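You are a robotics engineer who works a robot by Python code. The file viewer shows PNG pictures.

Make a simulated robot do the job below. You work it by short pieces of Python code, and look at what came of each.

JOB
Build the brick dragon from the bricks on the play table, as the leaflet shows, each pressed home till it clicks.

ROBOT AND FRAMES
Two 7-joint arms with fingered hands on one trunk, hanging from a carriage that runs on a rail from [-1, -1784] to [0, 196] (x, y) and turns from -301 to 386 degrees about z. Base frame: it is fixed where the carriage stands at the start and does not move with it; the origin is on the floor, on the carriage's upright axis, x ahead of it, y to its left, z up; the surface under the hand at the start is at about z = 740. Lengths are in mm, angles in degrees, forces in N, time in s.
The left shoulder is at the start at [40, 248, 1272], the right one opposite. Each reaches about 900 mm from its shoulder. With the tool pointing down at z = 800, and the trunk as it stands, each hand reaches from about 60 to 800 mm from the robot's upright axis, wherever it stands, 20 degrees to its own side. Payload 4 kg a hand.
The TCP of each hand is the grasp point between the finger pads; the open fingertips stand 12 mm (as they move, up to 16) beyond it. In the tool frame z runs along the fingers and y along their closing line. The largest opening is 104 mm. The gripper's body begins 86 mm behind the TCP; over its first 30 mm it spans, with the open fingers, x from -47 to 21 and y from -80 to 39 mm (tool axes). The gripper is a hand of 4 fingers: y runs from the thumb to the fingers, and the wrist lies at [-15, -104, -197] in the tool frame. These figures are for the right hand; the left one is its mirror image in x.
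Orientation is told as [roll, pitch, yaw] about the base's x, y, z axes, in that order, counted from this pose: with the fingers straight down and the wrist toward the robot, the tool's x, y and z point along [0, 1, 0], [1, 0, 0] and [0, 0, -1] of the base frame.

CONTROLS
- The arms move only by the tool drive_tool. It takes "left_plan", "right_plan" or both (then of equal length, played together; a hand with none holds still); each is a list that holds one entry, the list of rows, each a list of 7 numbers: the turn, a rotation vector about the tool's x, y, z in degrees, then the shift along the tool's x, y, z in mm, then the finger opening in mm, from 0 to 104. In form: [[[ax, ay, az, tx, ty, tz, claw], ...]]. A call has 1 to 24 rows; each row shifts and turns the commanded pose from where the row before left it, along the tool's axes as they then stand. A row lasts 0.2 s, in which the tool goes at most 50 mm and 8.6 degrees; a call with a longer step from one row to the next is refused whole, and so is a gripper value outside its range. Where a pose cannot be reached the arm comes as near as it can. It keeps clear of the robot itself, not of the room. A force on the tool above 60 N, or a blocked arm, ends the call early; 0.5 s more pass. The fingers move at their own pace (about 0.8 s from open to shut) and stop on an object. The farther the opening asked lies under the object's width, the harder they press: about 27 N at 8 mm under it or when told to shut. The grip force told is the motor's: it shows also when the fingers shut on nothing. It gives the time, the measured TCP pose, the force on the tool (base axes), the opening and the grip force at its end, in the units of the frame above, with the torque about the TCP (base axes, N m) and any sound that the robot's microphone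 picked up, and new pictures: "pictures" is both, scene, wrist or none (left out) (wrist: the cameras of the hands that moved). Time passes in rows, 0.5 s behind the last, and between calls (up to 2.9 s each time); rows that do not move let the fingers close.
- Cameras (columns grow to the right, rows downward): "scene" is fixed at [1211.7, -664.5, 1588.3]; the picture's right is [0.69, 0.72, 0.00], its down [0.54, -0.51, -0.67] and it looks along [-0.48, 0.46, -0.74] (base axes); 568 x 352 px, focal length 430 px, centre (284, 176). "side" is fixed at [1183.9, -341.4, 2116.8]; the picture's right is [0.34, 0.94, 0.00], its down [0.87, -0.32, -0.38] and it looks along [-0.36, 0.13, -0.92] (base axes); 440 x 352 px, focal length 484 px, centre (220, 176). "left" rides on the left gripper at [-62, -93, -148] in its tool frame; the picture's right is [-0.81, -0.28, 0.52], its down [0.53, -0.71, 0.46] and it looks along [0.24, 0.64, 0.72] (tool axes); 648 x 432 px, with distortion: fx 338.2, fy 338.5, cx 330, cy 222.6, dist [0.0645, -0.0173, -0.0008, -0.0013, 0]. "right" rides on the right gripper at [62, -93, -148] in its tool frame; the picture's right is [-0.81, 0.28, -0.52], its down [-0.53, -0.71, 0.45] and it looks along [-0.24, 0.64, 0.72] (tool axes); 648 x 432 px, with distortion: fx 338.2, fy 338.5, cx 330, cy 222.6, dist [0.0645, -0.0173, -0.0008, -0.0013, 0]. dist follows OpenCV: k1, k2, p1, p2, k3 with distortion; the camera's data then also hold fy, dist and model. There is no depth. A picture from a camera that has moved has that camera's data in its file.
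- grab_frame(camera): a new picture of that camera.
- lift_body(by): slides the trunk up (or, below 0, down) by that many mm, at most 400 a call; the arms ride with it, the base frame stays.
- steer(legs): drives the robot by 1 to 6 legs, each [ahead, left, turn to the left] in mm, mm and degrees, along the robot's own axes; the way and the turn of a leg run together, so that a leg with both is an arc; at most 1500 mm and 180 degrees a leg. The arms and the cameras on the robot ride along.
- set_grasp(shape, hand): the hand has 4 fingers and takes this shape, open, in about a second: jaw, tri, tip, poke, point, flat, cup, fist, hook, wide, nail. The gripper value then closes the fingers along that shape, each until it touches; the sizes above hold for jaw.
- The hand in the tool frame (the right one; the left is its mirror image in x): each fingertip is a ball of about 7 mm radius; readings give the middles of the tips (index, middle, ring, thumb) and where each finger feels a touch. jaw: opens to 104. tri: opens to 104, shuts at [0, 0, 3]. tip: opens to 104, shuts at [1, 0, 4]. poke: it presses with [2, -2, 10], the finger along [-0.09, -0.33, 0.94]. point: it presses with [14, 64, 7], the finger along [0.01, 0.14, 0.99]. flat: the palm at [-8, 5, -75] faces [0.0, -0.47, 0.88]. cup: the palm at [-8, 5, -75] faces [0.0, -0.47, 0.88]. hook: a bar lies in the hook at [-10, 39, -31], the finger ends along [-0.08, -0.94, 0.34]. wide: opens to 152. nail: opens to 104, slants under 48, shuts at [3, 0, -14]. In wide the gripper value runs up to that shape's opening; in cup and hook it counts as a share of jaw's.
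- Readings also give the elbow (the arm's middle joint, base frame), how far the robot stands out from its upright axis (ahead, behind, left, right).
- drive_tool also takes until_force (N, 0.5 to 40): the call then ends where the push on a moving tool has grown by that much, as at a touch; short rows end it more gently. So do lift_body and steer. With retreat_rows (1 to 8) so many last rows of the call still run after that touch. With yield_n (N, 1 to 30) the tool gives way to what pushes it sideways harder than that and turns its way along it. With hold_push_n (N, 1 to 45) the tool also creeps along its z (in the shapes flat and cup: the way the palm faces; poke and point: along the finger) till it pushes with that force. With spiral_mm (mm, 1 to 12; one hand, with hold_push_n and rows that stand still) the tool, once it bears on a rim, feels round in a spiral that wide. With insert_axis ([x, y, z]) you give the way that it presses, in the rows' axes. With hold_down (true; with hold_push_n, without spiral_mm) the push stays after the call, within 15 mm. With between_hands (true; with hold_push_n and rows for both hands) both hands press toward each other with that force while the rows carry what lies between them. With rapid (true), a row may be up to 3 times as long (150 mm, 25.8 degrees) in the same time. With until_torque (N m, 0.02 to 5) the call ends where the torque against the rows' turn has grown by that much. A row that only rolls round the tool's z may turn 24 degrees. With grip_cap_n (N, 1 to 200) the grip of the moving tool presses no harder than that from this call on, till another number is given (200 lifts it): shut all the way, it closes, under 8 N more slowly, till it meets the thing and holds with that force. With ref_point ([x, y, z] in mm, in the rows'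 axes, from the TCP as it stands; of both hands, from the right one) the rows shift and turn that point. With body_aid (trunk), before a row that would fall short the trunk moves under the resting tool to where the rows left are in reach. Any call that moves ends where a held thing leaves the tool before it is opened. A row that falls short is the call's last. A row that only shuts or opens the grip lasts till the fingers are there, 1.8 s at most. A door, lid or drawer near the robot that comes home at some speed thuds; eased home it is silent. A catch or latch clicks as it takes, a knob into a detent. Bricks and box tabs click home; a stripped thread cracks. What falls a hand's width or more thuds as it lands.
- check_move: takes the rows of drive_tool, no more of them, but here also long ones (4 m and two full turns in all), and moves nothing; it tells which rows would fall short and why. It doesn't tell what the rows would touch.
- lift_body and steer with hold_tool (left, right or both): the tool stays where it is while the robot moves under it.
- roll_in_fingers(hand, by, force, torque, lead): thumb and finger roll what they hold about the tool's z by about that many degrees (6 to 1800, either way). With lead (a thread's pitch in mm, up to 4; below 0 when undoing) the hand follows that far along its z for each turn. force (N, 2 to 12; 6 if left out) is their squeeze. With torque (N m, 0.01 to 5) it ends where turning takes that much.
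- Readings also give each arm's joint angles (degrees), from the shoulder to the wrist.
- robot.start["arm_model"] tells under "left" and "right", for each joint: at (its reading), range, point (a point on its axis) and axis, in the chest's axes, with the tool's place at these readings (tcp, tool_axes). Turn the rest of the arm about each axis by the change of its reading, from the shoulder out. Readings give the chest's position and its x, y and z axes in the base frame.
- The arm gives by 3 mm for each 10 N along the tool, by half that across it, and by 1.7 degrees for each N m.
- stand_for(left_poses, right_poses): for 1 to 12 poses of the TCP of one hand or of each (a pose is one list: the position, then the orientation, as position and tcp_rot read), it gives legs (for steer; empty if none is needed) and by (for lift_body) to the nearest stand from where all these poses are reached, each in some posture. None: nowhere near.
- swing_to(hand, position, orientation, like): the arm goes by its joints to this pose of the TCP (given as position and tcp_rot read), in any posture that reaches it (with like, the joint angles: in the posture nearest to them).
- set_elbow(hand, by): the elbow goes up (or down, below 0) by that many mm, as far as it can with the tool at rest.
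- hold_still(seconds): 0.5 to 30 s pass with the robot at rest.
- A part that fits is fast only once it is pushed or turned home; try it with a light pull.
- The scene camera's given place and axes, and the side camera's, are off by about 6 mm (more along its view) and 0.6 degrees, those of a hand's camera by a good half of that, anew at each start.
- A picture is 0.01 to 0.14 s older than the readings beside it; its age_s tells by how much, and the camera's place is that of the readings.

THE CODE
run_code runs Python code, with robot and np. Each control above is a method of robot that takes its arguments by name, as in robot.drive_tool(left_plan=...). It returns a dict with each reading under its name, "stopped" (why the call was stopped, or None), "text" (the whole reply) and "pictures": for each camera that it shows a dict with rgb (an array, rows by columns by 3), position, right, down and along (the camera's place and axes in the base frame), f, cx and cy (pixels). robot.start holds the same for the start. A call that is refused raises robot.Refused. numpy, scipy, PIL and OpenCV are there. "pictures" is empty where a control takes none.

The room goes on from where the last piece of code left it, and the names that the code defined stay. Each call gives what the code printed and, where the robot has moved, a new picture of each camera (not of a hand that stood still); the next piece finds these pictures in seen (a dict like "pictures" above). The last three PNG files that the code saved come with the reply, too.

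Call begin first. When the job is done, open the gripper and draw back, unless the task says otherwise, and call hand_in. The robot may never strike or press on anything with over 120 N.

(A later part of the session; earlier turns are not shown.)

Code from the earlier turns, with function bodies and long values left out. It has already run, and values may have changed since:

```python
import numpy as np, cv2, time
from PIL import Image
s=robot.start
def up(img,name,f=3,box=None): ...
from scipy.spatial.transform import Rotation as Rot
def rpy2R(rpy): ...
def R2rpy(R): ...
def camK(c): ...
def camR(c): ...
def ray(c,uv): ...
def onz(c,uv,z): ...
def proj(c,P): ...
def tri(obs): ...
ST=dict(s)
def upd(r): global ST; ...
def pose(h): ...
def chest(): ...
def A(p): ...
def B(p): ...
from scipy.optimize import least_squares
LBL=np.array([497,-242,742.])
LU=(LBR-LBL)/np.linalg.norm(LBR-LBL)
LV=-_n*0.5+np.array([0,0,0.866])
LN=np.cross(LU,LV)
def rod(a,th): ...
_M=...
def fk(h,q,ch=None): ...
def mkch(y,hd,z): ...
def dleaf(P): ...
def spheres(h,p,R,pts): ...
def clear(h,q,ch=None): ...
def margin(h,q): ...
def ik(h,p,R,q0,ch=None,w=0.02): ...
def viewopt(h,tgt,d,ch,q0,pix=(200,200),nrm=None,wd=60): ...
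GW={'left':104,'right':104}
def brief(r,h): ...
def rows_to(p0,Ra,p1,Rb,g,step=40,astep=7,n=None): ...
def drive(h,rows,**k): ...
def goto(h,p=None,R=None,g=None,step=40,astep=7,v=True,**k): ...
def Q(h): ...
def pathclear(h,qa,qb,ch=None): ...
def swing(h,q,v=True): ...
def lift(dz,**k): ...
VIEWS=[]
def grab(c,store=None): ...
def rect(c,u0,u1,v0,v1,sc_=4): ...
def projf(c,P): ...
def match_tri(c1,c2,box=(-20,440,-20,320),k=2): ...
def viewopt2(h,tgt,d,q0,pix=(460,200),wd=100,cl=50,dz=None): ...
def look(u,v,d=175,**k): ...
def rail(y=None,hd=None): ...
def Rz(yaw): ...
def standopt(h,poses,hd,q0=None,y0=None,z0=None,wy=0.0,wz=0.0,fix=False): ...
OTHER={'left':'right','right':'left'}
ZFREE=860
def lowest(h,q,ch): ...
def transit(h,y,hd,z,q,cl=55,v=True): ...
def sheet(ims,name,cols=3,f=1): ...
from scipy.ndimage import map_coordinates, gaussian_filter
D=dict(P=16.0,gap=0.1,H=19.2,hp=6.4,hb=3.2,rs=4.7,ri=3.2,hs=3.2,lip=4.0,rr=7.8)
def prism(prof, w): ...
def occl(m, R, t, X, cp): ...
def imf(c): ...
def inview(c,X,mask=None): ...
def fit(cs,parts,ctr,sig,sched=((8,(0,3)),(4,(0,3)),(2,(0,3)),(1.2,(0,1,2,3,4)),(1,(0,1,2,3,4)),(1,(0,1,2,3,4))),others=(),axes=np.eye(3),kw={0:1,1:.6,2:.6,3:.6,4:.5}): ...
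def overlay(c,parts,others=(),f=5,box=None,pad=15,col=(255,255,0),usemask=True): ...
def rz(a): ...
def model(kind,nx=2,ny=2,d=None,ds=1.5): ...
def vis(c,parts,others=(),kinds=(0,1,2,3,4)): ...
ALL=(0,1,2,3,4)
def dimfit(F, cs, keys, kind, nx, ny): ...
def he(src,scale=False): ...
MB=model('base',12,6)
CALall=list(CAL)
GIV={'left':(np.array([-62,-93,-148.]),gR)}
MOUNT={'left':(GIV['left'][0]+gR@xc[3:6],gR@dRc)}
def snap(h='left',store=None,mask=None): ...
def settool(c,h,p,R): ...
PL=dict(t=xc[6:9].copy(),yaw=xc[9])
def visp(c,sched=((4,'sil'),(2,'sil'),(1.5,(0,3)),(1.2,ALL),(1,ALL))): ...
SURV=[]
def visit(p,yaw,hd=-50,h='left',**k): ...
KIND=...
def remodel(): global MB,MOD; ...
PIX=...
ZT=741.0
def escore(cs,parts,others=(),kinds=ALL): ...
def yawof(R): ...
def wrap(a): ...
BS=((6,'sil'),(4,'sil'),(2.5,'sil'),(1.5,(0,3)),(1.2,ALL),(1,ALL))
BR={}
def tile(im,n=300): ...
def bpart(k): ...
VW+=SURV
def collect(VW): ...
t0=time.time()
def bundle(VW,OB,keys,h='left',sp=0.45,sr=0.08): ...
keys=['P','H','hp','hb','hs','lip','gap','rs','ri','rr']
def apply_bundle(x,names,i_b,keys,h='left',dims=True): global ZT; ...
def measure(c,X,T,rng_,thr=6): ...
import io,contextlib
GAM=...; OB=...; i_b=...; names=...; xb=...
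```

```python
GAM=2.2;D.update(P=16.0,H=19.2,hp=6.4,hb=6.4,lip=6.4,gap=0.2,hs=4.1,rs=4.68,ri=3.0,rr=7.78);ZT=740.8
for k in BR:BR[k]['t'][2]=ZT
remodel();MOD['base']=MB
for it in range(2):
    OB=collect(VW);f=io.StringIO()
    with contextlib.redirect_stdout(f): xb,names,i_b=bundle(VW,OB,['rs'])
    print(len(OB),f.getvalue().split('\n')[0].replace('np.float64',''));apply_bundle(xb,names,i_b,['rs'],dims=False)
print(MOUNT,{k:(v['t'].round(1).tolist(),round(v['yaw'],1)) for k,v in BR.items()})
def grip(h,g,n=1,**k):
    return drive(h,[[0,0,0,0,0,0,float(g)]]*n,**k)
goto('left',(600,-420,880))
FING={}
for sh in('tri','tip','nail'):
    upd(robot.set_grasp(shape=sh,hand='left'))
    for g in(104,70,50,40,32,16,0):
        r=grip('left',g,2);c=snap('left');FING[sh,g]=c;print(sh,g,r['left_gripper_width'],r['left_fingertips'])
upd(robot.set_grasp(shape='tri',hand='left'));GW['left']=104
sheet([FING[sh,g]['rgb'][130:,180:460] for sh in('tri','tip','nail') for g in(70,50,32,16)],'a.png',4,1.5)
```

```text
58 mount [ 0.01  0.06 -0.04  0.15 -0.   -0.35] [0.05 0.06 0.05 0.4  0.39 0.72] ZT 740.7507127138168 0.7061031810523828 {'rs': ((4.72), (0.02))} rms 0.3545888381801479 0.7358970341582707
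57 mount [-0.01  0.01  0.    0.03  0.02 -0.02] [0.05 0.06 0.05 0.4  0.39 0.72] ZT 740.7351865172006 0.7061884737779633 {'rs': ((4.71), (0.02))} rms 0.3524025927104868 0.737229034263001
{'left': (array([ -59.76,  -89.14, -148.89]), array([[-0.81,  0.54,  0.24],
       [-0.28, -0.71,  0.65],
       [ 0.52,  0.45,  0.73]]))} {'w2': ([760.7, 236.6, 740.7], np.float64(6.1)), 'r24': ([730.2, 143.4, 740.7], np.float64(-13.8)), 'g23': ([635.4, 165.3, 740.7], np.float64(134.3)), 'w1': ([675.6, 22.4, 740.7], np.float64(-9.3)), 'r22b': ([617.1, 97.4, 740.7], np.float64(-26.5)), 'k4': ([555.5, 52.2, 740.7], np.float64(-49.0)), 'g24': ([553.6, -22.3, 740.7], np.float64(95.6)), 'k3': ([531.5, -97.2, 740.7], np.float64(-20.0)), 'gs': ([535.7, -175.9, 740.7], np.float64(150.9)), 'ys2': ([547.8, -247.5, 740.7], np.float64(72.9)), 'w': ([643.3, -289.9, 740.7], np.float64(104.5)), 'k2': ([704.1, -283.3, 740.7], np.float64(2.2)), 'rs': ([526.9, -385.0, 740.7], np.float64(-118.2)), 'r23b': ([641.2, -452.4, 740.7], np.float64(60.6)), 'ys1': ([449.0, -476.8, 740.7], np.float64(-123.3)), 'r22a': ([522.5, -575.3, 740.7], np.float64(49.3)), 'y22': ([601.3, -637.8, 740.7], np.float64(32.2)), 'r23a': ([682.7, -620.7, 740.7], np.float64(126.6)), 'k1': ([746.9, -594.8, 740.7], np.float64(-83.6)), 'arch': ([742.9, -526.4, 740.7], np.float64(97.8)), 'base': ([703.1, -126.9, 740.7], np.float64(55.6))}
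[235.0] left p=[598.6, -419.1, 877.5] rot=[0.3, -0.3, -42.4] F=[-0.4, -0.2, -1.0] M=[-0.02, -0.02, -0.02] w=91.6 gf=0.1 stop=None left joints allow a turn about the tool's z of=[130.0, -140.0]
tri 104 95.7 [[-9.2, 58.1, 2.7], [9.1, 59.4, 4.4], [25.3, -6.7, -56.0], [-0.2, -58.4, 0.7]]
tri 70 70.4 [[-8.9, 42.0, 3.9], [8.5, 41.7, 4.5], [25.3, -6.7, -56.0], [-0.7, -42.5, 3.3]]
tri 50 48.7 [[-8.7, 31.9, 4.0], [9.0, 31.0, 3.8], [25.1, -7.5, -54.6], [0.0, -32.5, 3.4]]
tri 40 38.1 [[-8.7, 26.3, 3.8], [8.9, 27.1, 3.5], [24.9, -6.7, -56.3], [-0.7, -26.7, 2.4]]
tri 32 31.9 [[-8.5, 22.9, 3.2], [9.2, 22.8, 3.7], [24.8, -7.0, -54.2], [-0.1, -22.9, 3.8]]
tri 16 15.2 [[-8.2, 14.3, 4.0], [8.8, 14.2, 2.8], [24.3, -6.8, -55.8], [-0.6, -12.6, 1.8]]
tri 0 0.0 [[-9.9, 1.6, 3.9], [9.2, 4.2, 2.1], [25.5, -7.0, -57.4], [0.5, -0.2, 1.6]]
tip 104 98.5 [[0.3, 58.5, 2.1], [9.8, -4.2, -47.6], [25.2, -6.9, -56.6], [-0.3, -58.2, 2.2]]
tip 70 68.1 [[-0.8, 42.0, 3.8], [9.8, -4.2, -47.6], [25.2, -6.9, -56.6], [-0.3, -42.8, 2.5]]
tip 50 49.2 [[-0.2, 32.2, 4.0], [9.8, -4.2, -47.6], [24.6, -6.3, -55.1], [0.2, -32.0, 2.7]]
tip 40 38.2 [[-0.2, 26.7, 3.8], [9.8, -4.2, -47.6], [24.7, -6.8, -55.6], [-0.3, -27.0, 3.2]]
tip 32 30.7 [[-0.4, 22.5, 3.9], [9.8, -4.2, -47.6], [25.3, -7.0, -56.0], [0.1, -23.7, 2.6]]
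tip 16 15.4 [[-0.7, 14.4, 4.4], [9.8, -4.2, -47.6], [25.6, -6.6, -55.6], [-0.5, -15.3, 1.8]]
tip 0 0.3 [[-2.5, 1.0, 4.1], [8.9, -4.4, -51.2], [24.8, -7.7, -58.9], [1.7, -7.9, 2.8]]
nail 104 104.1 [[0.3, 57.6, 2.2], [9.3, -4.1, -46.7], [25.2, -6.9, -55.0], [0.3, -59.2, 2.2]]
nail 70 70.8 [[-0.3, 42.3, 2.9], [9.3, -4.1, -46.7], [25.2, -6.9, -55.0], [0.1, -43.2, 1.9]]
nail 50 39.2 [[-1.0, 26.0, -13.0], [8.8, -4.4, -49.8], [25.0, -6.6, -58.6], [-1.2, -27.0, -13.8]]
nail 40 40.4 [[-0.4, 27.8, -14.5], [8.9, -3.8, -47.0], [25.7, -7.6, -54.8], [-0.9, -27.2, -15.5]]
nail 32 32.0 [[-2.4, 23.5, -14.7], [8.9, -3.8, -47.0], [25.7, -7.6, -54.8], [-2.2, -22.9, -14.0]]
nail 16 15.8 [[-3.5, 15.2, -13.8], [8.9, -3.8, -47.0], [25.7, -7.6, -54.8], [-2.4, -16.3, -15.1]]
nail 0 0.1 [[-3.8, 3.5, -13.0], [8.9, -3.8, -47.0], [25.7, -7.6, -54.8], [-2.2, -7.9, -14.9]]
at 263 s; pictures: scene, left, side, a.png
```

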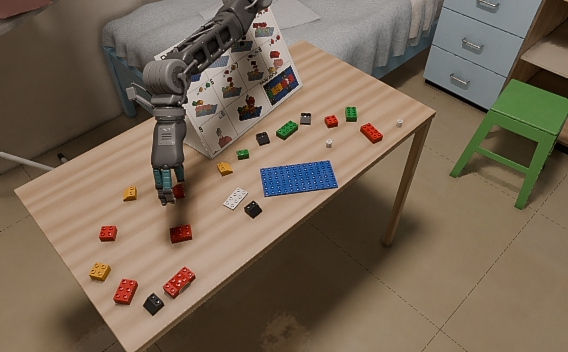

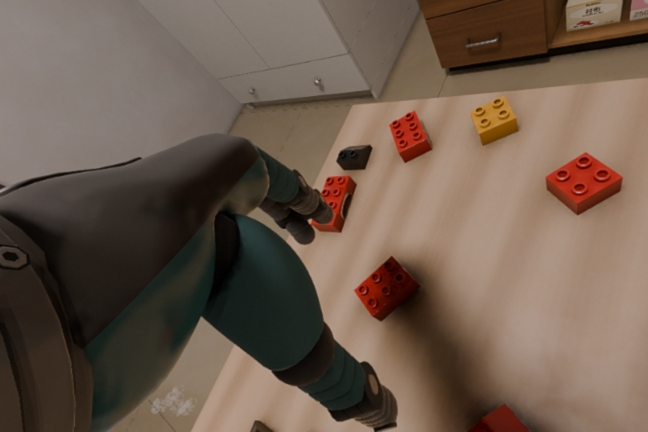

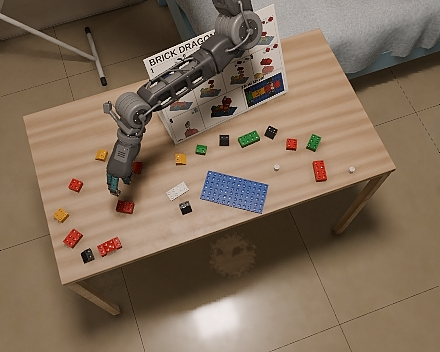

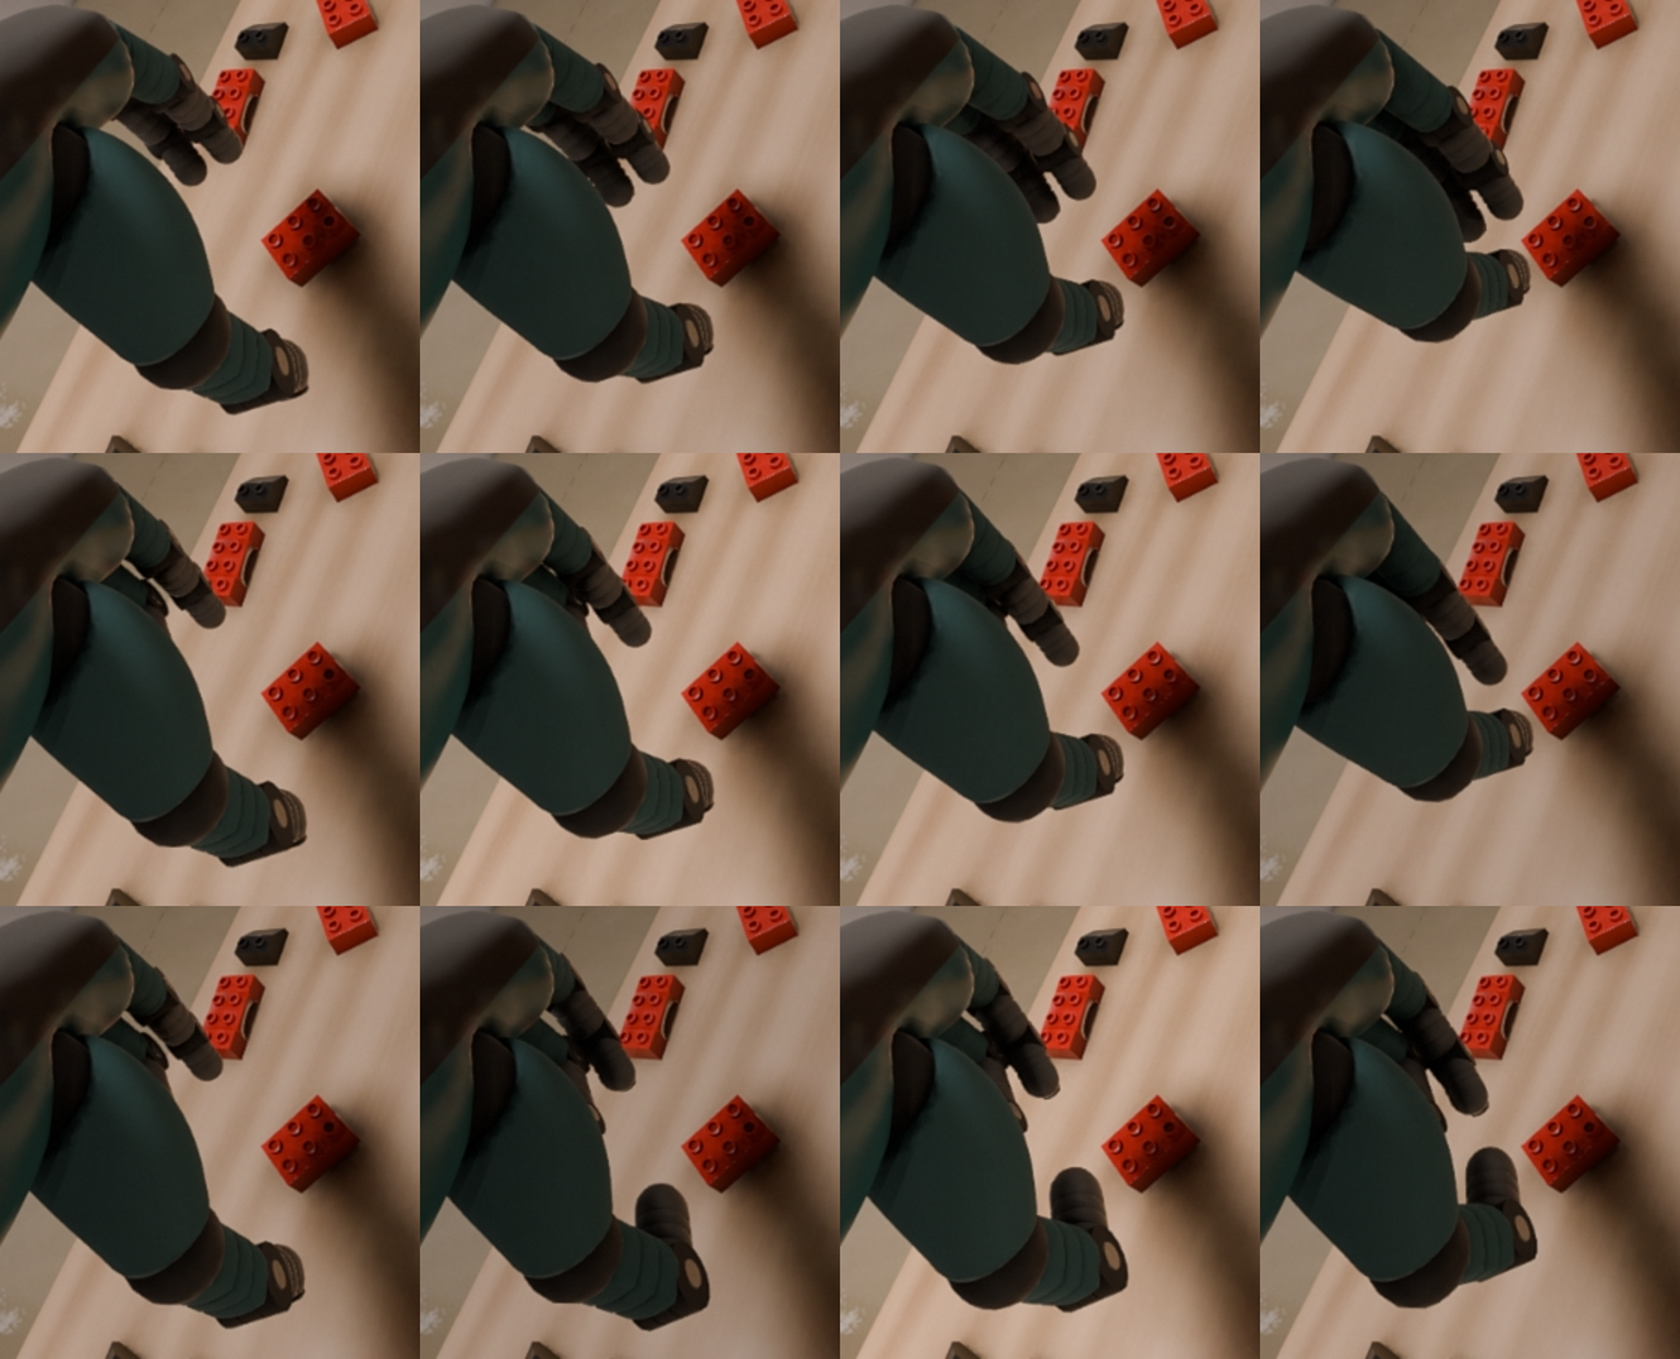

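```python
def mkmask(c):
    im=c['rgb'].astype(int);m=(im.max(2)<118)&~((im[...,0]>2*im[...,1]+5)&(im[...,0]>50))
    roi=np.zeros(m.shape,np.uint8);cv2.fillPoly(roi,[np.array([(0,150),(255,120),(335,200),(358,270),(360,300),(395,350),(410,432),(0,432)])],1);m&=roi>0
    m=m.astype(np.uint8);cv2.fillPoly(m,[np.array([(0,185),(140,155),(215,132),(250,138),(268,175),(262,205),(230,230),(205,318),(130,432),(0,432)])],1)
    m=cv2.morphologyEx(m,cv2.MORPH_OPEN,np.ones((3,3),np.uint8));n,lab=cv2.connectedComponents(m);m=(lab==lab[260,100]).astype(np.uint8)
    el=lambda r:cv2.getStructuringElement(cv2.MORPH_ELLIPSE,(2*r+1,2*r+1))
    return cv2.dilate(cv2.morphologyEx(m,cv2.MORPH_CLOSE,el(4)),el(4))>0
MASK={k:mkmask(c) for k,c in FING.items()}
def showmask(c,m):
    im=c['rgb'].copy();im[m&~(cv2.erode(m.astype(np.uint8),np.ones((3,3),np.uint8))>0)]=(255,255,0);return im
sheet([showmask(FING[sh,g],MASK[sh,g])[130:,180:460] for sh in('tri','tip','nail') for g in(104,50,32,16)],'a.png',4,1.2)
HTRI=np.array([[8,34,3,9],[-8,34,3,9],[0,-34,3,9],[-12,42,-45,30],[0,-40,-40,20],[-12,-10,-100,48],[-12,-55,-135,45],[62,-93,-148,25]],float)
HANDS=HTRI
def standopt(h,poses,hd0=-52,q0=None,whd=0.15,y0=None,wy=0.0,hdr=(-85,-25)):
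    rg=_M[h]['rg'];n=len(poses);yc=np.mean([p[1] for p,_ in poses])
    def f(x):
        ch=mkch(x[0],x[2],x[1]);out=[]
        for i,(p,R) in enumerate(poses):
            q=x[3+7*i:10+7*i];a,B,pts,_=fk(h,q,ch);S=spheres(h,a,B,pts)[8:]
            m=np.minimum(q-rg[:,0],rg[:,1]-q)
            out+= [3*(a-p),600*Rot.from_matrix(B@R.T).as_rotvec(),1.0*np.minimum(dleaf(S[:-1,:3])-S[:-1,3]-60,0),1.0*np.minimum(m-25,0),[0.15*(q[3]-70),0.08*(q[1]-35),0.05*(q[2]+20),0.03*q[4],0.05*(q[5]+60)]]
            if i: out.append(0.1*(q-x[3:10]))
        out.append([3*max(x[0]-185,0),3*min(x[0]+850,0),3*min(x[1]-1290,0),3*max(x[1]-1600,0),wy*(x[0]-(y0 or 0)),whd*(x[2]-hd0),3*max(x[2]-hdr[1],0),3*min(x[2]-hdr[0],0)])
        return np.concatenate(out)
    best=None
    for qq in ([q0] if q0 is not None else [[25,35,-20,70,30,-60,j7] for j7 in(-120,0,120)]):
        x0=np.r_[min(yc+50,180) if y0 is None else y0,1380,hd0,np.tile(qq,n)]
        o=least_squares(f,x0,max_nfev=40,x_scale=np.r_[5,5,1,np.ones(7*n)])
        if best is None or o.cost<best.cost:best=o
    x=best.x;return x[0],x[2],x[1],x[3:].reshape(n,7),best.cost
for yaw in(5.6,-174.4):
    y,hd,z,qs,c=standopt('left',[(np.array([553.6,-22.3,757]),Rz(yaw))]);print(yaw,round(y),round(hd),round(z),qs.round(),round(c),np.round(clear('left',qs[0],mkch(y,hd,z))))
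```

```text
5.6 -35 -59 1493 [[ -6.  46. -51.  71. -11. -51. 130.]] 2 [39. 32.]
-174.4 -32 -54 1354 [[   3.   45.  -15.   66.   78.  -90. -134.]] 4 [38. 32.]
at 263 s; pictures: a.png
```

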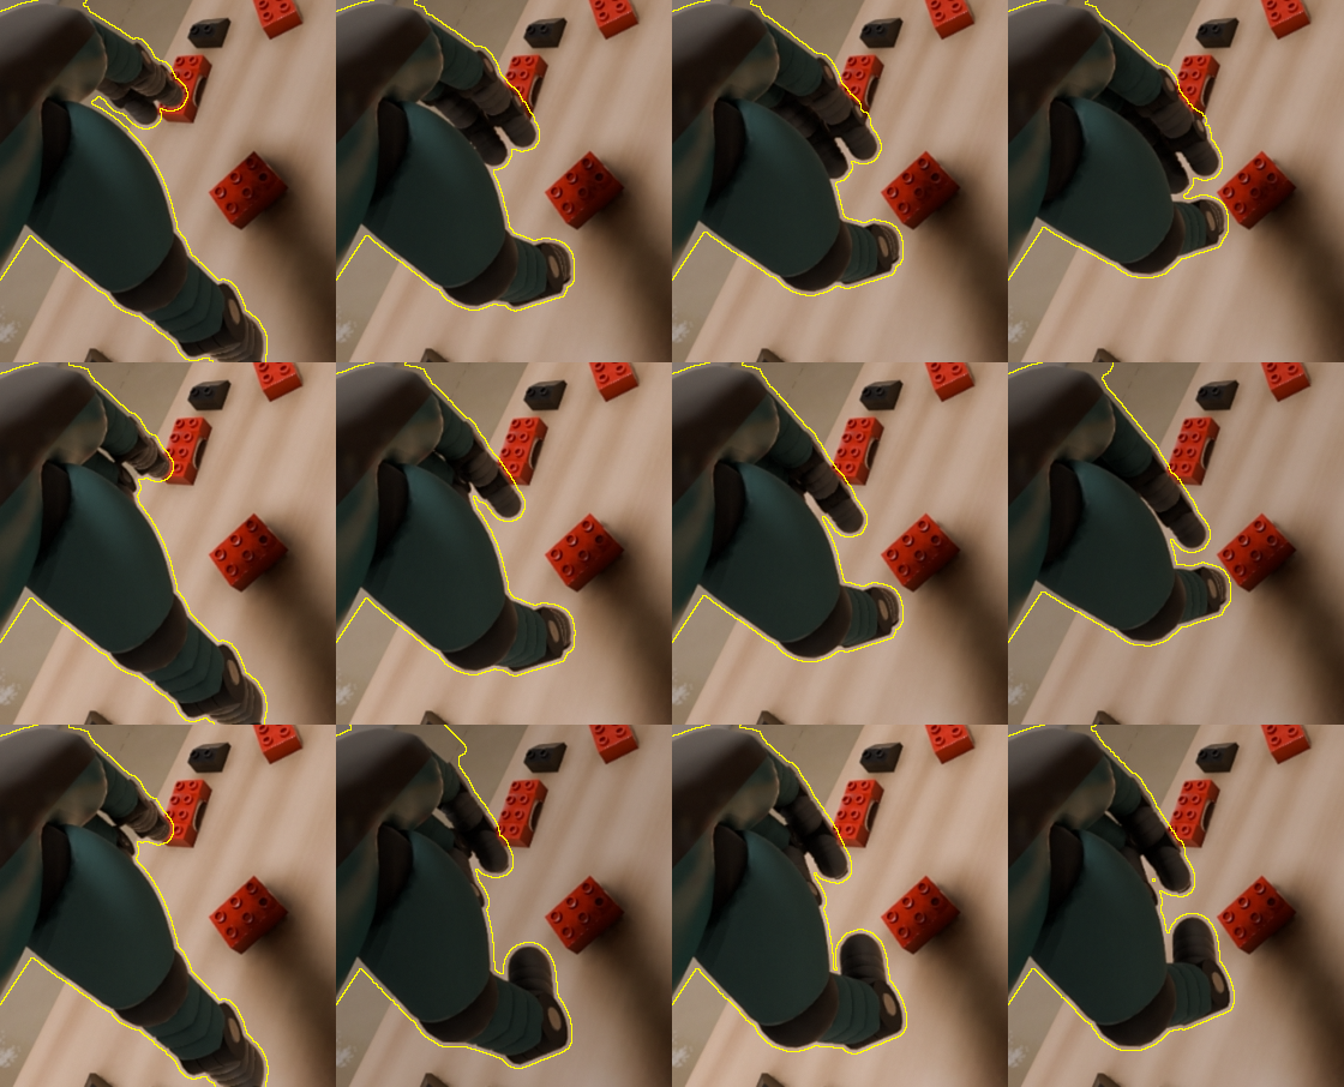

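```python
def fixcam(c,h='left'):
    c=dict(c);R1=Rot.from_matrix(camR(c)@GIV[h][1].T).as_matrix();settool(c,h,c['position']-R1@GIV[h][0],R1);return c
LV_=[fixcam(c) for c in VIEWS];pts=[]
for i in range(len(LV_)):
    for j in range(i):
        b=np.linalg.norm(np.cross(LV_[i]['position']-LV_[j]['position'],LN))
        if 70<b<170:
            o=match_tri(LV_[j],LV_[i])
            if len(o)>10:pts.append(o)
o=np.vstack(pts);o=o[(o[:,0]>0)&(o[:,0]<420)&(o[:,1]>15)&(o[:,1]<290)];A_=np.c_[o[:,:2],np.ones(len(o))]
co=least_squares(lambda c:A_@c-o[:,2],np.zeros(3),loss='cauchy',f_scale=1).x;print(len(o),co,np.median(np.abs(A_@co-o[:,2])))
for u,v in((0,0),(420,0),(0,300),(420,300)):print(u,v,co@[u,v,1])
print(onz(SURV[2],(1247-896+200,88),ZT))
```

```text
2632 [-0.    0.   -4.22] 1.3139837339666736
0 0 -4.224020389062127
420 0 -5.307311568981744
0 300 -3.967673623907704
420 300 -5.050964803827322
[ 490.83 -250.98  740.74]
at 263 s; pictures: none, as the robot has not moved
```

```python
def dleaf(P):
    q=P-LBL;u=np.clip(q@LU,-10,420);v=np.clip(q@LV,0,305)
    return np.linalg.norm(q-u[:,None]*LU-v[:,None]*LV,axis=1)
def transit(h,y,hd,z,q,cl=55,v=True):
    c0,C0=chest();_,y0,h0=ST['robot x, y, heading'];qa=Q(h);qo=Q(OTHER[h]);best=None
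    pT,RT,_,_=fk(h,q,mkch(y,hd,z))
    if abs(hd-h0)<2.5:hd=h0
    if abs(y-y0)<8:y=y0
    q,e=ik(h,pT,RT,q,mkch(y,hd,z));T=np.linspace(0,1,12)
    def ok(zz,order):
        L=[]
        if order==0: L+=[(qa,mkch(y0+(y-y0)*t,h0,zz)) for t in T]+[(qa,mkch(y,h0+(hd-h0)*t,zz)) for t in T]+[(qa+(q-qa)*t,mkch(y,hd,zz)) for t in T]
        else: L+=[(qa+(q-qa)*t,mkch(y0,h0,zz)) for t in T]+[(q,mkch(y0+(y-y0)*t,h0,zz)) for t in T]+[(q,mkch(y,h0+(hd-h0)*t,zz)) for t in T]
        for qq,ch in L:
            a,b=lowest(h,qq,ch)
            if a<cl or b<ZFREE:return False
            a,b=lowest(OTHER[h],qo,ch)
            if a<cl or b<ZFREE:return False
        return True
    for zz in list(np.arange(c0[2],1635,25))+[1635]:
        for order in(0,1):
            if ok(zz,order):best=(zz,order);break
        if best:break
    assert best,'no transit'
    zz,order=best
    if zz-c0[2]>3: assert not lift(zz-c0[2])['stopped']
    if order==1 and np.abs(q-qa).max()>0.7: assert not swing(h,q,v=False)['stopped']
    r=rail(y,hd); assert not (r and r['stopped'])
    c1,C1=chest();ch=(np.array([c1[0],c1[1],z]),C1);q,e=ik(h,pT,RT,q,ch);assert e<3,e
    if np.abs(q-Q(h)).max()>0.5: assert not swing(h,q,v=False)['stopped']
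    c1,C1=chest()
    for t in T: assert lowest(h,Q(h),(np.array([c1[0],c1[1],c1[2]+(z-c1[2])*t]),C1))[0]>20,'descent'
    dz=z-c1[2]
    if abs(dz)>3: assert not lift(dz)['stopped']
    if v:brief(ST0(),h);print('  q',Q(h),'want',q.round(),'chest',ST['chest position'],ST['robot x, y, heading'][2],np.round(clear(h,Q(h))))
def ST0(): return {k:v for k,v in ST.items() if k in s}
def brief(r,h):
    print(f"[{r['clock']}] {h} p={r[h+'_position']} rot={r[h+'_tcp_rot']} F={r[h+'_wrist_force']} M={r[h+'_moment']} w={r[h+'_gripper_width']} gf={r[h+'_gripper_force']} stop={r['stopped']}",*[f'{k}={v}' for k,v in r.items() if k not in s and 'joints allow' not in k and not k.startswith(OTHER[h])])
def approach(pg,Rg,dz,h='left',**k):
    """stand for the work pose pg, arrive dz above it with the arm drawn up"""
    _,y0,h0=ST['robot x, y, heading']
    y,hd,z,qs,c=standopt(h,[(pg,Rg),(pg+[0,0,dz],Rg)],hd0=h0,**k);print('stand',round(y),round(hd),round(z),qs[0].round(),round(c,1));assert c<200
    transit(h,y,hd,z,qs[1])
def locate(k,c,sig=(.1,.1,4,4,4,.6),sched=((6,'sil'),(3,'sil'),(2,(0,3)),(1.5,(0,3)),(1.2,ALL),(1,ALL)),v=True):
    pt=bpart(k);o=fit([c],[pt],pt[2],sig,sched=sched);_,R,t=o['parts'][0]
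    BR[k]['t']=np.array([t[0],t[1],ZT]);BR[k]['yaw']=yawof(R);o['tool']=(c['tR'].T@R,c['tR'].T@(t-c['tp']))
    if v:print(k,t,round(yawof(R),2),'x',o['x'],'n',o['n'],'rms',round(o['rms'],2),'in tool',o['tool'][1])
    return o
def mask_for(sh,g): return MASK[sh,min((104,70,50,40,32,16,0),key=lambda a:abs(a-g))]
def lsnap(): return snap('left',mask=mask_for(ST['left_shape'],ST['left_gripper_width']))
grip('left',50)
k='g24';pg=BR[k]['t']+[0,0,16];approach(pg,Rz(BR[k]['yaw']-90),50)
c=lsnap();o=locate(k,c);Image.fromarray(overlay(c,o['parts'],f=6,pad=30)).save('a.png')
```

```text
stand 43 -63 1500 [  0.  41. -51.  66.  -7. -54. 128.] 7.6
rail [3.8, 48.0, -63.6] None
[276.2] left p=[553.8, -22.3, 806.6] rot=[0.0, 0.1, 5.5] F=[-0.1, -0.3, -0.5] M=[-0.01, 0.0, -0.02] w=50.0 gf=0.2 stop=None
  q [ -8.   45.6 -40.6  80.6  -6.1 -60.4 121.9] want [ -6.  47. -44.  81.  -5. -61. 124.] chest [0.3, 46.5, 1500.8] -63.6 [64. 81.]
g24 [553.59 -22.07 740.4 ] 95.73 x [-0.    0.02  0.09 -0.05  0.19 -0.34] n 489 rms 0.31 in tool [-0.48  0.44 66.14]
at 276 s; pictures: scene, right, left, side, a.png
```

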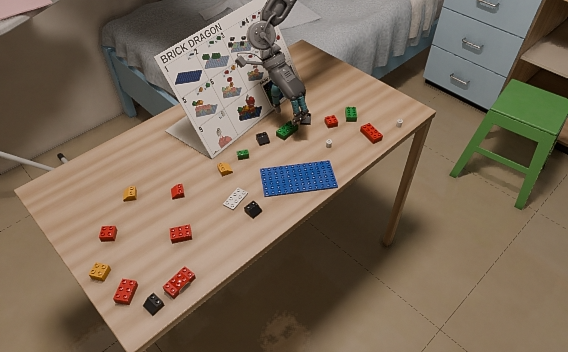

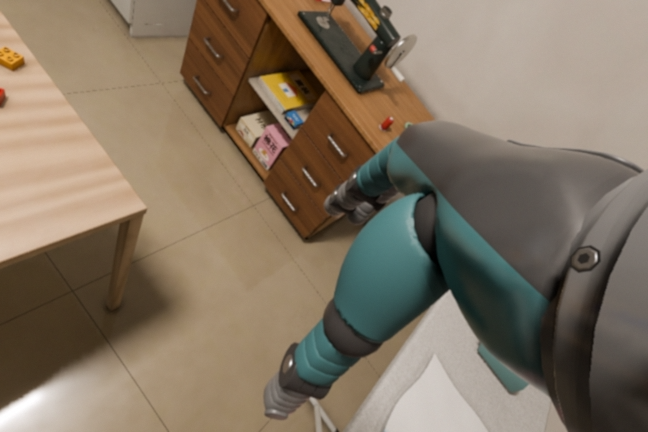

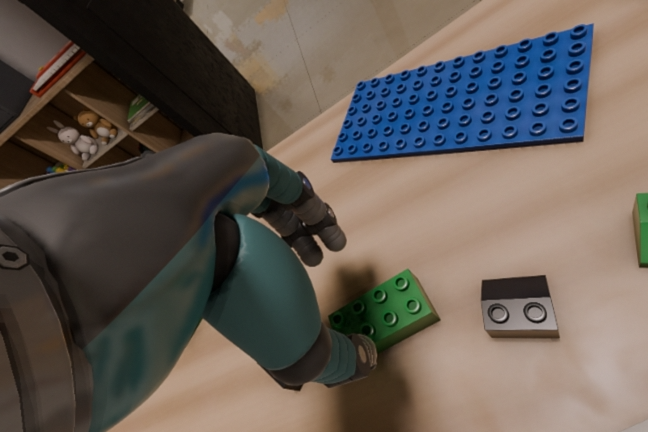

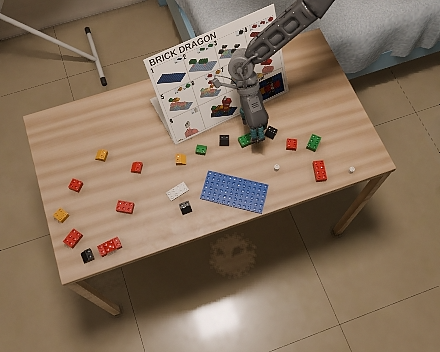

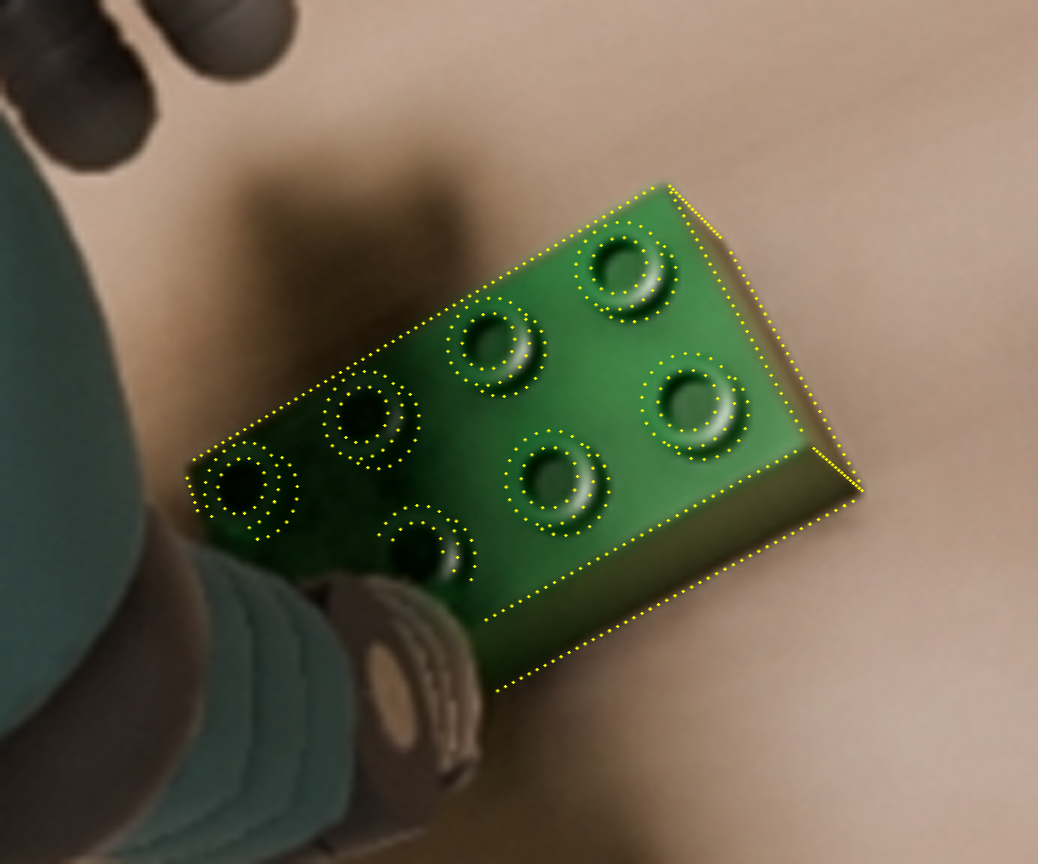

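```python
def step_to(h,cur,tgt,g=None,step=25,extra=1,v=False,**k):
    g=GW[h] if g is None else g
    rows=rows_to(cur[0],cur[1],tgt[0],tgt[1],g,step,6)+[[0,0,0,0,0,0,float(g)]]*extra
    r=drive(h,rows,**k)
    if v or r['stopped']:brief(r,h)
    return r
def rel(h,d=(0,0,0),rot=(0,0,0),n=None,g=None,v=True,**k):
    g=GW[h] if g is None else g;d=np.array(d,float);rot=np.array(rot,float);n=n or max(1,int(np.ceil(max(np.linalg.norm(d)/25,np.linalg.norm(rot)/6))))
    r=drive(h,[[*map(float,rot/n),*map(float,d/n),float(g)]]*n,**k)
    if v or r['stopped']:brief(r,h)
    return r
Rg=Rz(BR[k]['yaw']-90);pg=BR[k]['t']+[0,0,16]
step_to('left',(c['tp'],c['tR']),(pg+[0,0,3],Rg),until_force=4,v=True);print(Q('left'),clear('left',Q('left')))
c=lsnap();o=locate(k,c);im1=overlay(c,o['parts'],f=5,box=(270,210,420,350))
step_to('left',(c['tp'],c['tR']),(BR[k]['t']+[0,0,16],Rz(BR[k]['yaw']-90)),until_force=4,v=True)
c=lsnap();o=locate(k,c);pre=o['tool']
r=grip('left',20);print(r['text'])
c=lsnap();o=locate(k,c,sig=(1,1,3,2,2,.6));im2=overlay(c,o['parts'],f=5,box=(270,210,420,350))
sheet([im1,im2],'a.png',2)
```

```text
[278.6] left p=[555.0, -23.5, 758.7] rot=[0.0, -0.3, 5.8] F=[0.1, -0.5, -0.2] M=[0.0, -0.01, 0.0] w=50.0 gf=0.1 stop=None
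[ -3.9  37.9 -41.9  66.4 -10.9 -54.  123.2] (np.float64(39.31549673734027), np.float64(34.01206191731467))
g24 [554.76 -22.56 740.33] 95.81 x [ 0.02  0.    0.07  1.17 -0.48 -0.4 ] n 382 rms 0.3 in tool [ 0.55 -0.39 18.13]
[279.1] left p=[553.9, -23.3, 758.7] rot=[0.0, -0.3, 5.7] F=[0.0, -0.5, 0.2] M=[0.01, 0.01, 0.04] w=50.0 gf=0.1 stop=None
g24 [554.09 -22.58 740.97] 95.83 x [ 0.01 -0.    0.02 -0.67 -0.03  0.23] n 401 rms 0.3 in tool [-0.17 -0.6  17.34]
clock: 280.4
left_position: [553.8, -23.5, 758.7]
left_tcp_rot: [0.0, -0.3, 5.8]
left_wrist_force: [-0.4, 0.2, 0.0]
left_mean force: [0.16, 0.08, -0.16]
left_moment: [0.0, 0.01, -0.02]
left_gripper_width: 24.3
left_gripper_force: 21.2
left_shape: tri
left_fingertips: [[-7.9, 19.6, 4.0], [9.3, 18.4, 3.6], [25.4, -6.9, -61.6], [0.4, -20.8, 3.9]]
left_touch: [[-7.8, 15.4, 3.7], [9.0, 15.1, 4.2], -, [0.2, -15.8, 2.6]]
left_joint angles: [-3.8, 37.8, -41.9, 66.1, -11.0, -53.7, 123.2]
left_elbow: [407.4, 199.7, 1230.6]
right_position: [-88.1, -530.0, 1281.9]
right_tcp_rot: [0.0, 0.0, -63.5]
right_wrist_force: [0.2, 0.2, -0.2]
right_mean force: [0.17, 0.04, -0.08]
right_moment: [-0.01, 0.0, -0.02]
right_gripper_width: 102.8
right_gripper_force: 0.1
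right_shape: tri
right_fingertips: [[9.5, 53.9, 3.8], [-9.7, 59.7, 4.5], [-25.2, -6.8, -55.3], [-0.7, -58.6, 1.9]]
right_joint angles: [15.1, 74.1, -13.5, 129.0, 54.5, -73.6, 43.0]
right_elbow: [-457.4, -287.3, 1415.8]
left joints allow a turn about the tool's z of: [60.0, -90.0]
trunk travel left (down, up): [-622.0, 141.0]
robot x, y, heading: [3.8, 47.9, -63.6]
stands out: [552.0, 94.0, 526.0, 638.0]
chest position: [0.3, 46.5, 1500.8]
chest axes: [[0.4459, -0.8951, 0.0], [0.8951, 0.4459, 0.0], [0.0, 0.0, 1.0]]
g24 [554.48 -22.06 741.21] 97.3 x [0.51 0.16 1.47 0.39 0.53 0.47] n 330 rms 0.31 in tool [ 0.44 -0.06 17.11]
at 280 s; pictures: scene, left, side, a.png
```

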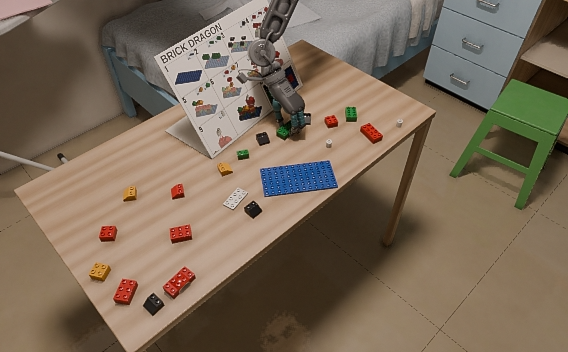

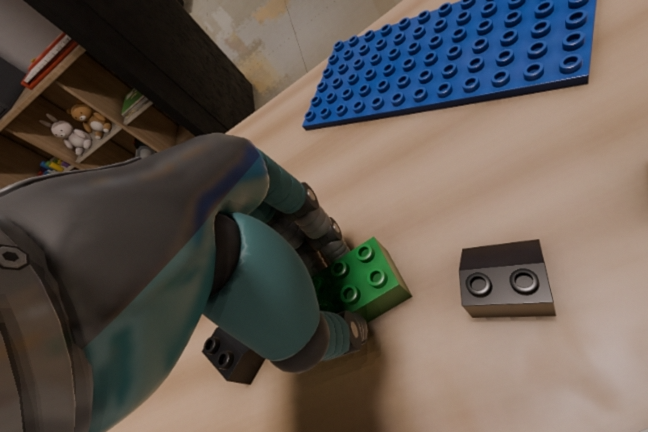

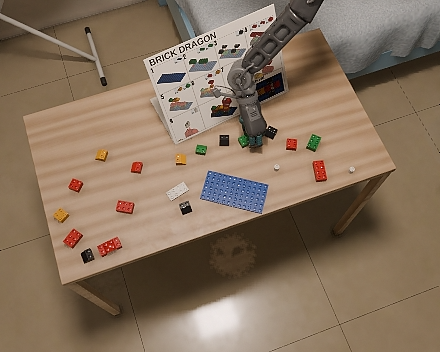

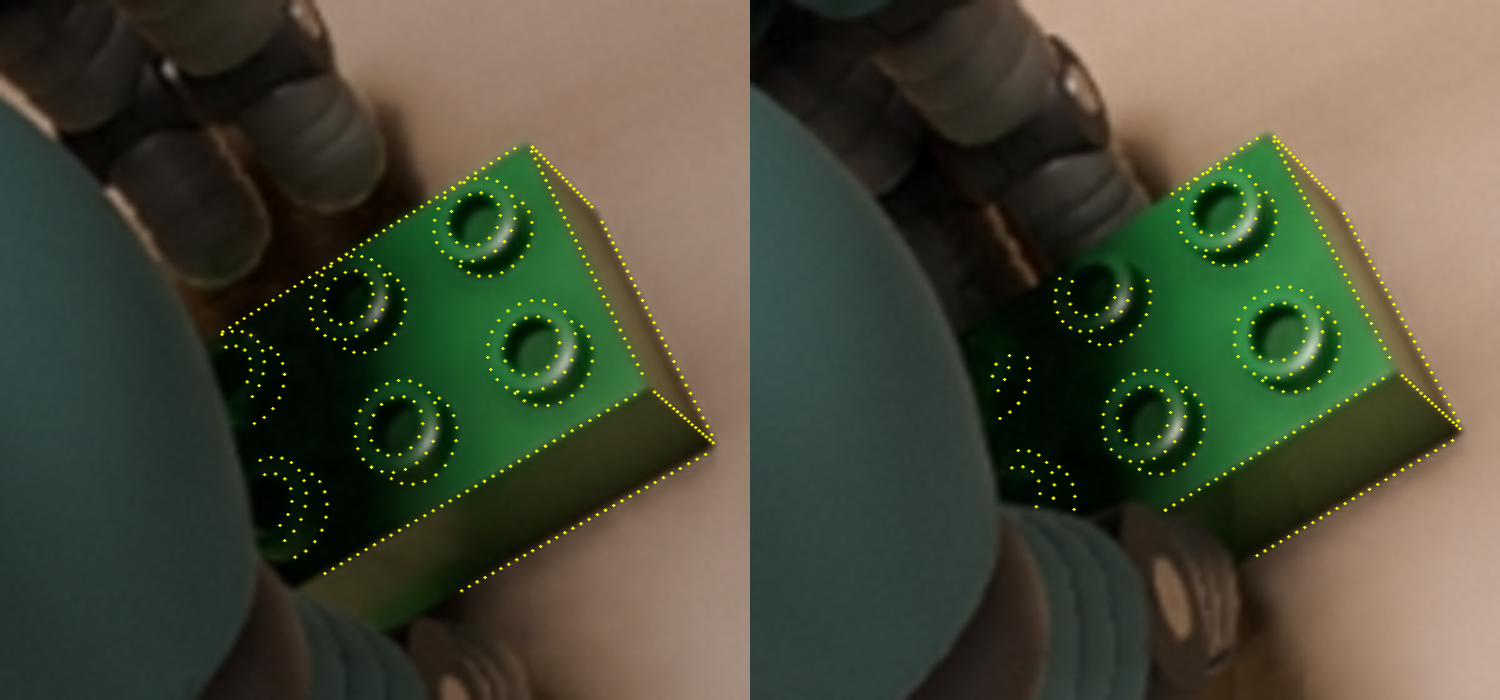

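```python
HELD={}
def inhand(c,sig=(1,1,1.5,1,1,.5),sched=((2.5,'sil'),(1.5,(0,3)),(1.2,ALL),(1,ALL)),v=True,others=(),update=True):
    k=HELD['k'];R=c['tR']@HELD['R'];t=c['tp']+c['tR']@HELD['t'];ctr=c['tp']+c['tR']@[0,0,3.5]
    o=fit([c],[(MOD[k],R,t)],ctr,sig,sched=sched,axes=c['tR'],others=others);_,R,t=o['parts'][0]
    Rh,th=c['tR'].T@R,c['tR'].T@(t-c['tp'])
    if update:HELD['R'],HELD['t']=Rh,th
    if v:print(' inhand',th,'dev',Rot.from_matrix(Rh@HELD['Rn'].T).as_rotvec(degrees=True),'chg',o['x'],'n',o['n'],'rms',round(o['rms'],2))
    return o
def nominal(Rh):
    a=np.round(Rh);assert abs(np.linalg.det(a)-1)<1e-6;return a
HELD=dict(k=k,R=o['tool'][0],t=o['tool'][1],Rn=nominal(o['tool'][0]))
rel('left',(0,0,-40));c=lsnap();o=inhand(c)
PLACED=[]  # (name, R, t) in plate frame
def plate(): return rz(BR['base']['yaw']),BR['base']['t']
def struct():
    Rp,tp=plate();return [(MB,Rp,tp)]+[(MOD[k],Rp@R,tp+Rp@t) for k,R,t in PLACED]
def seeplate(c,sig=(.15,.15,2,3,3,1),sched=((5,'sil'),(3,'sil'),(1.5,(0,3)),(1.2,ALL),(1,ALL)),v=True):
    oth=[(MOD[HELD['k']],c['tR']@HELD['R'],c['tp']+c['tR']@HELD['t'])] if HELD else []
    o=fit([c],struct(),BR['base']['t'],sig,sched=sched,others=oth);_,R,t=o['parts'][0]
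    if v:print(' plate',t,round(yawof(R),2),'chg',o['x'],'n',o['n'],'rms',round(o['rms'],2))
    return o
def tool_for(Rp,tp,tgt,dz=0):
    Rb=Rp@rz(tgt[3]);tb=tp+Rp@(np.array(tgt[:3],float)+[0,0,dz]);Rt=Rb@HELD['R'].T;return tb-Rt@HELD['t'],Rt
TG=(16,0,6.4,0)
pt,Rt=tool_for(*plate(),TG);print(pt,R2rpy(Rt))
approach(pt,Rt,40)
c=lsnap();o1=inhand(c);o2=seeplate(c)
Image.fromarray(overlay(c,o1['parts']+o2['parts'],f=4,pad=10)).save('a.png')
```

```text
[281.5] left p=[551.8, -22.4, 797.8] rot=[0.0, -0.3, 5.8] F=[0.9, 0.5, 0.0] M=[0.02, 0.0, 0.02] w=25.8 gf=21.7 stop=None left_touch=[[-8.8, 14.8, 4.3], [8.1, 15.1, 4.2], None, [-1.0, -16.5, 2.7]]
 inhand [ 0.24 -0.48 16.97] dev [ 0.67  0.73 -0.29] chg [ 0.31  0.19  1.21 -0.25 -0.35 -0.13] n 332 rms 0.32
[ 712.34 -113.83  764.12] [ -0.73  -0.68 -34.65]
stand 185 -62 1290 [ 18.  34. -15.  66.  17. -47.  35.] 1.5
rail [-2.0, 180.4, -63.4] None
[291.4] left p=[712.0, -115.7, 804.6] rot=[-0.6, -0.7, -34.5] F=[0.9, -0.1, -0.2] M=[-0.02, -0.01, 0.02] w=24.8 gf=16.2 stop=None
  q [ 14.2  38.  -10.8  75.3  18.8 -53.3  35.8] want [ 14.  39. -11.  75.  20. -53.  36.] chest [-0.1, 181.8, 1292.7] -63.0 [128.  81.]
 inhand [-0.07 -0.61 17.23] dev [ 0.58  0.32 -0.37] chg [-0.1  -0.41 -0.08 -0.21 -0.15  0.25] n 335 rms 0.34
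 plate [ 703.38 -127.64  740.45] 55.66 chg [ 0.05  0.09  0.02  0.29 -0.78 -0.29] n 1710 rms 0.35
at 291 s; pictures: scene, right, left, side, a.png
```

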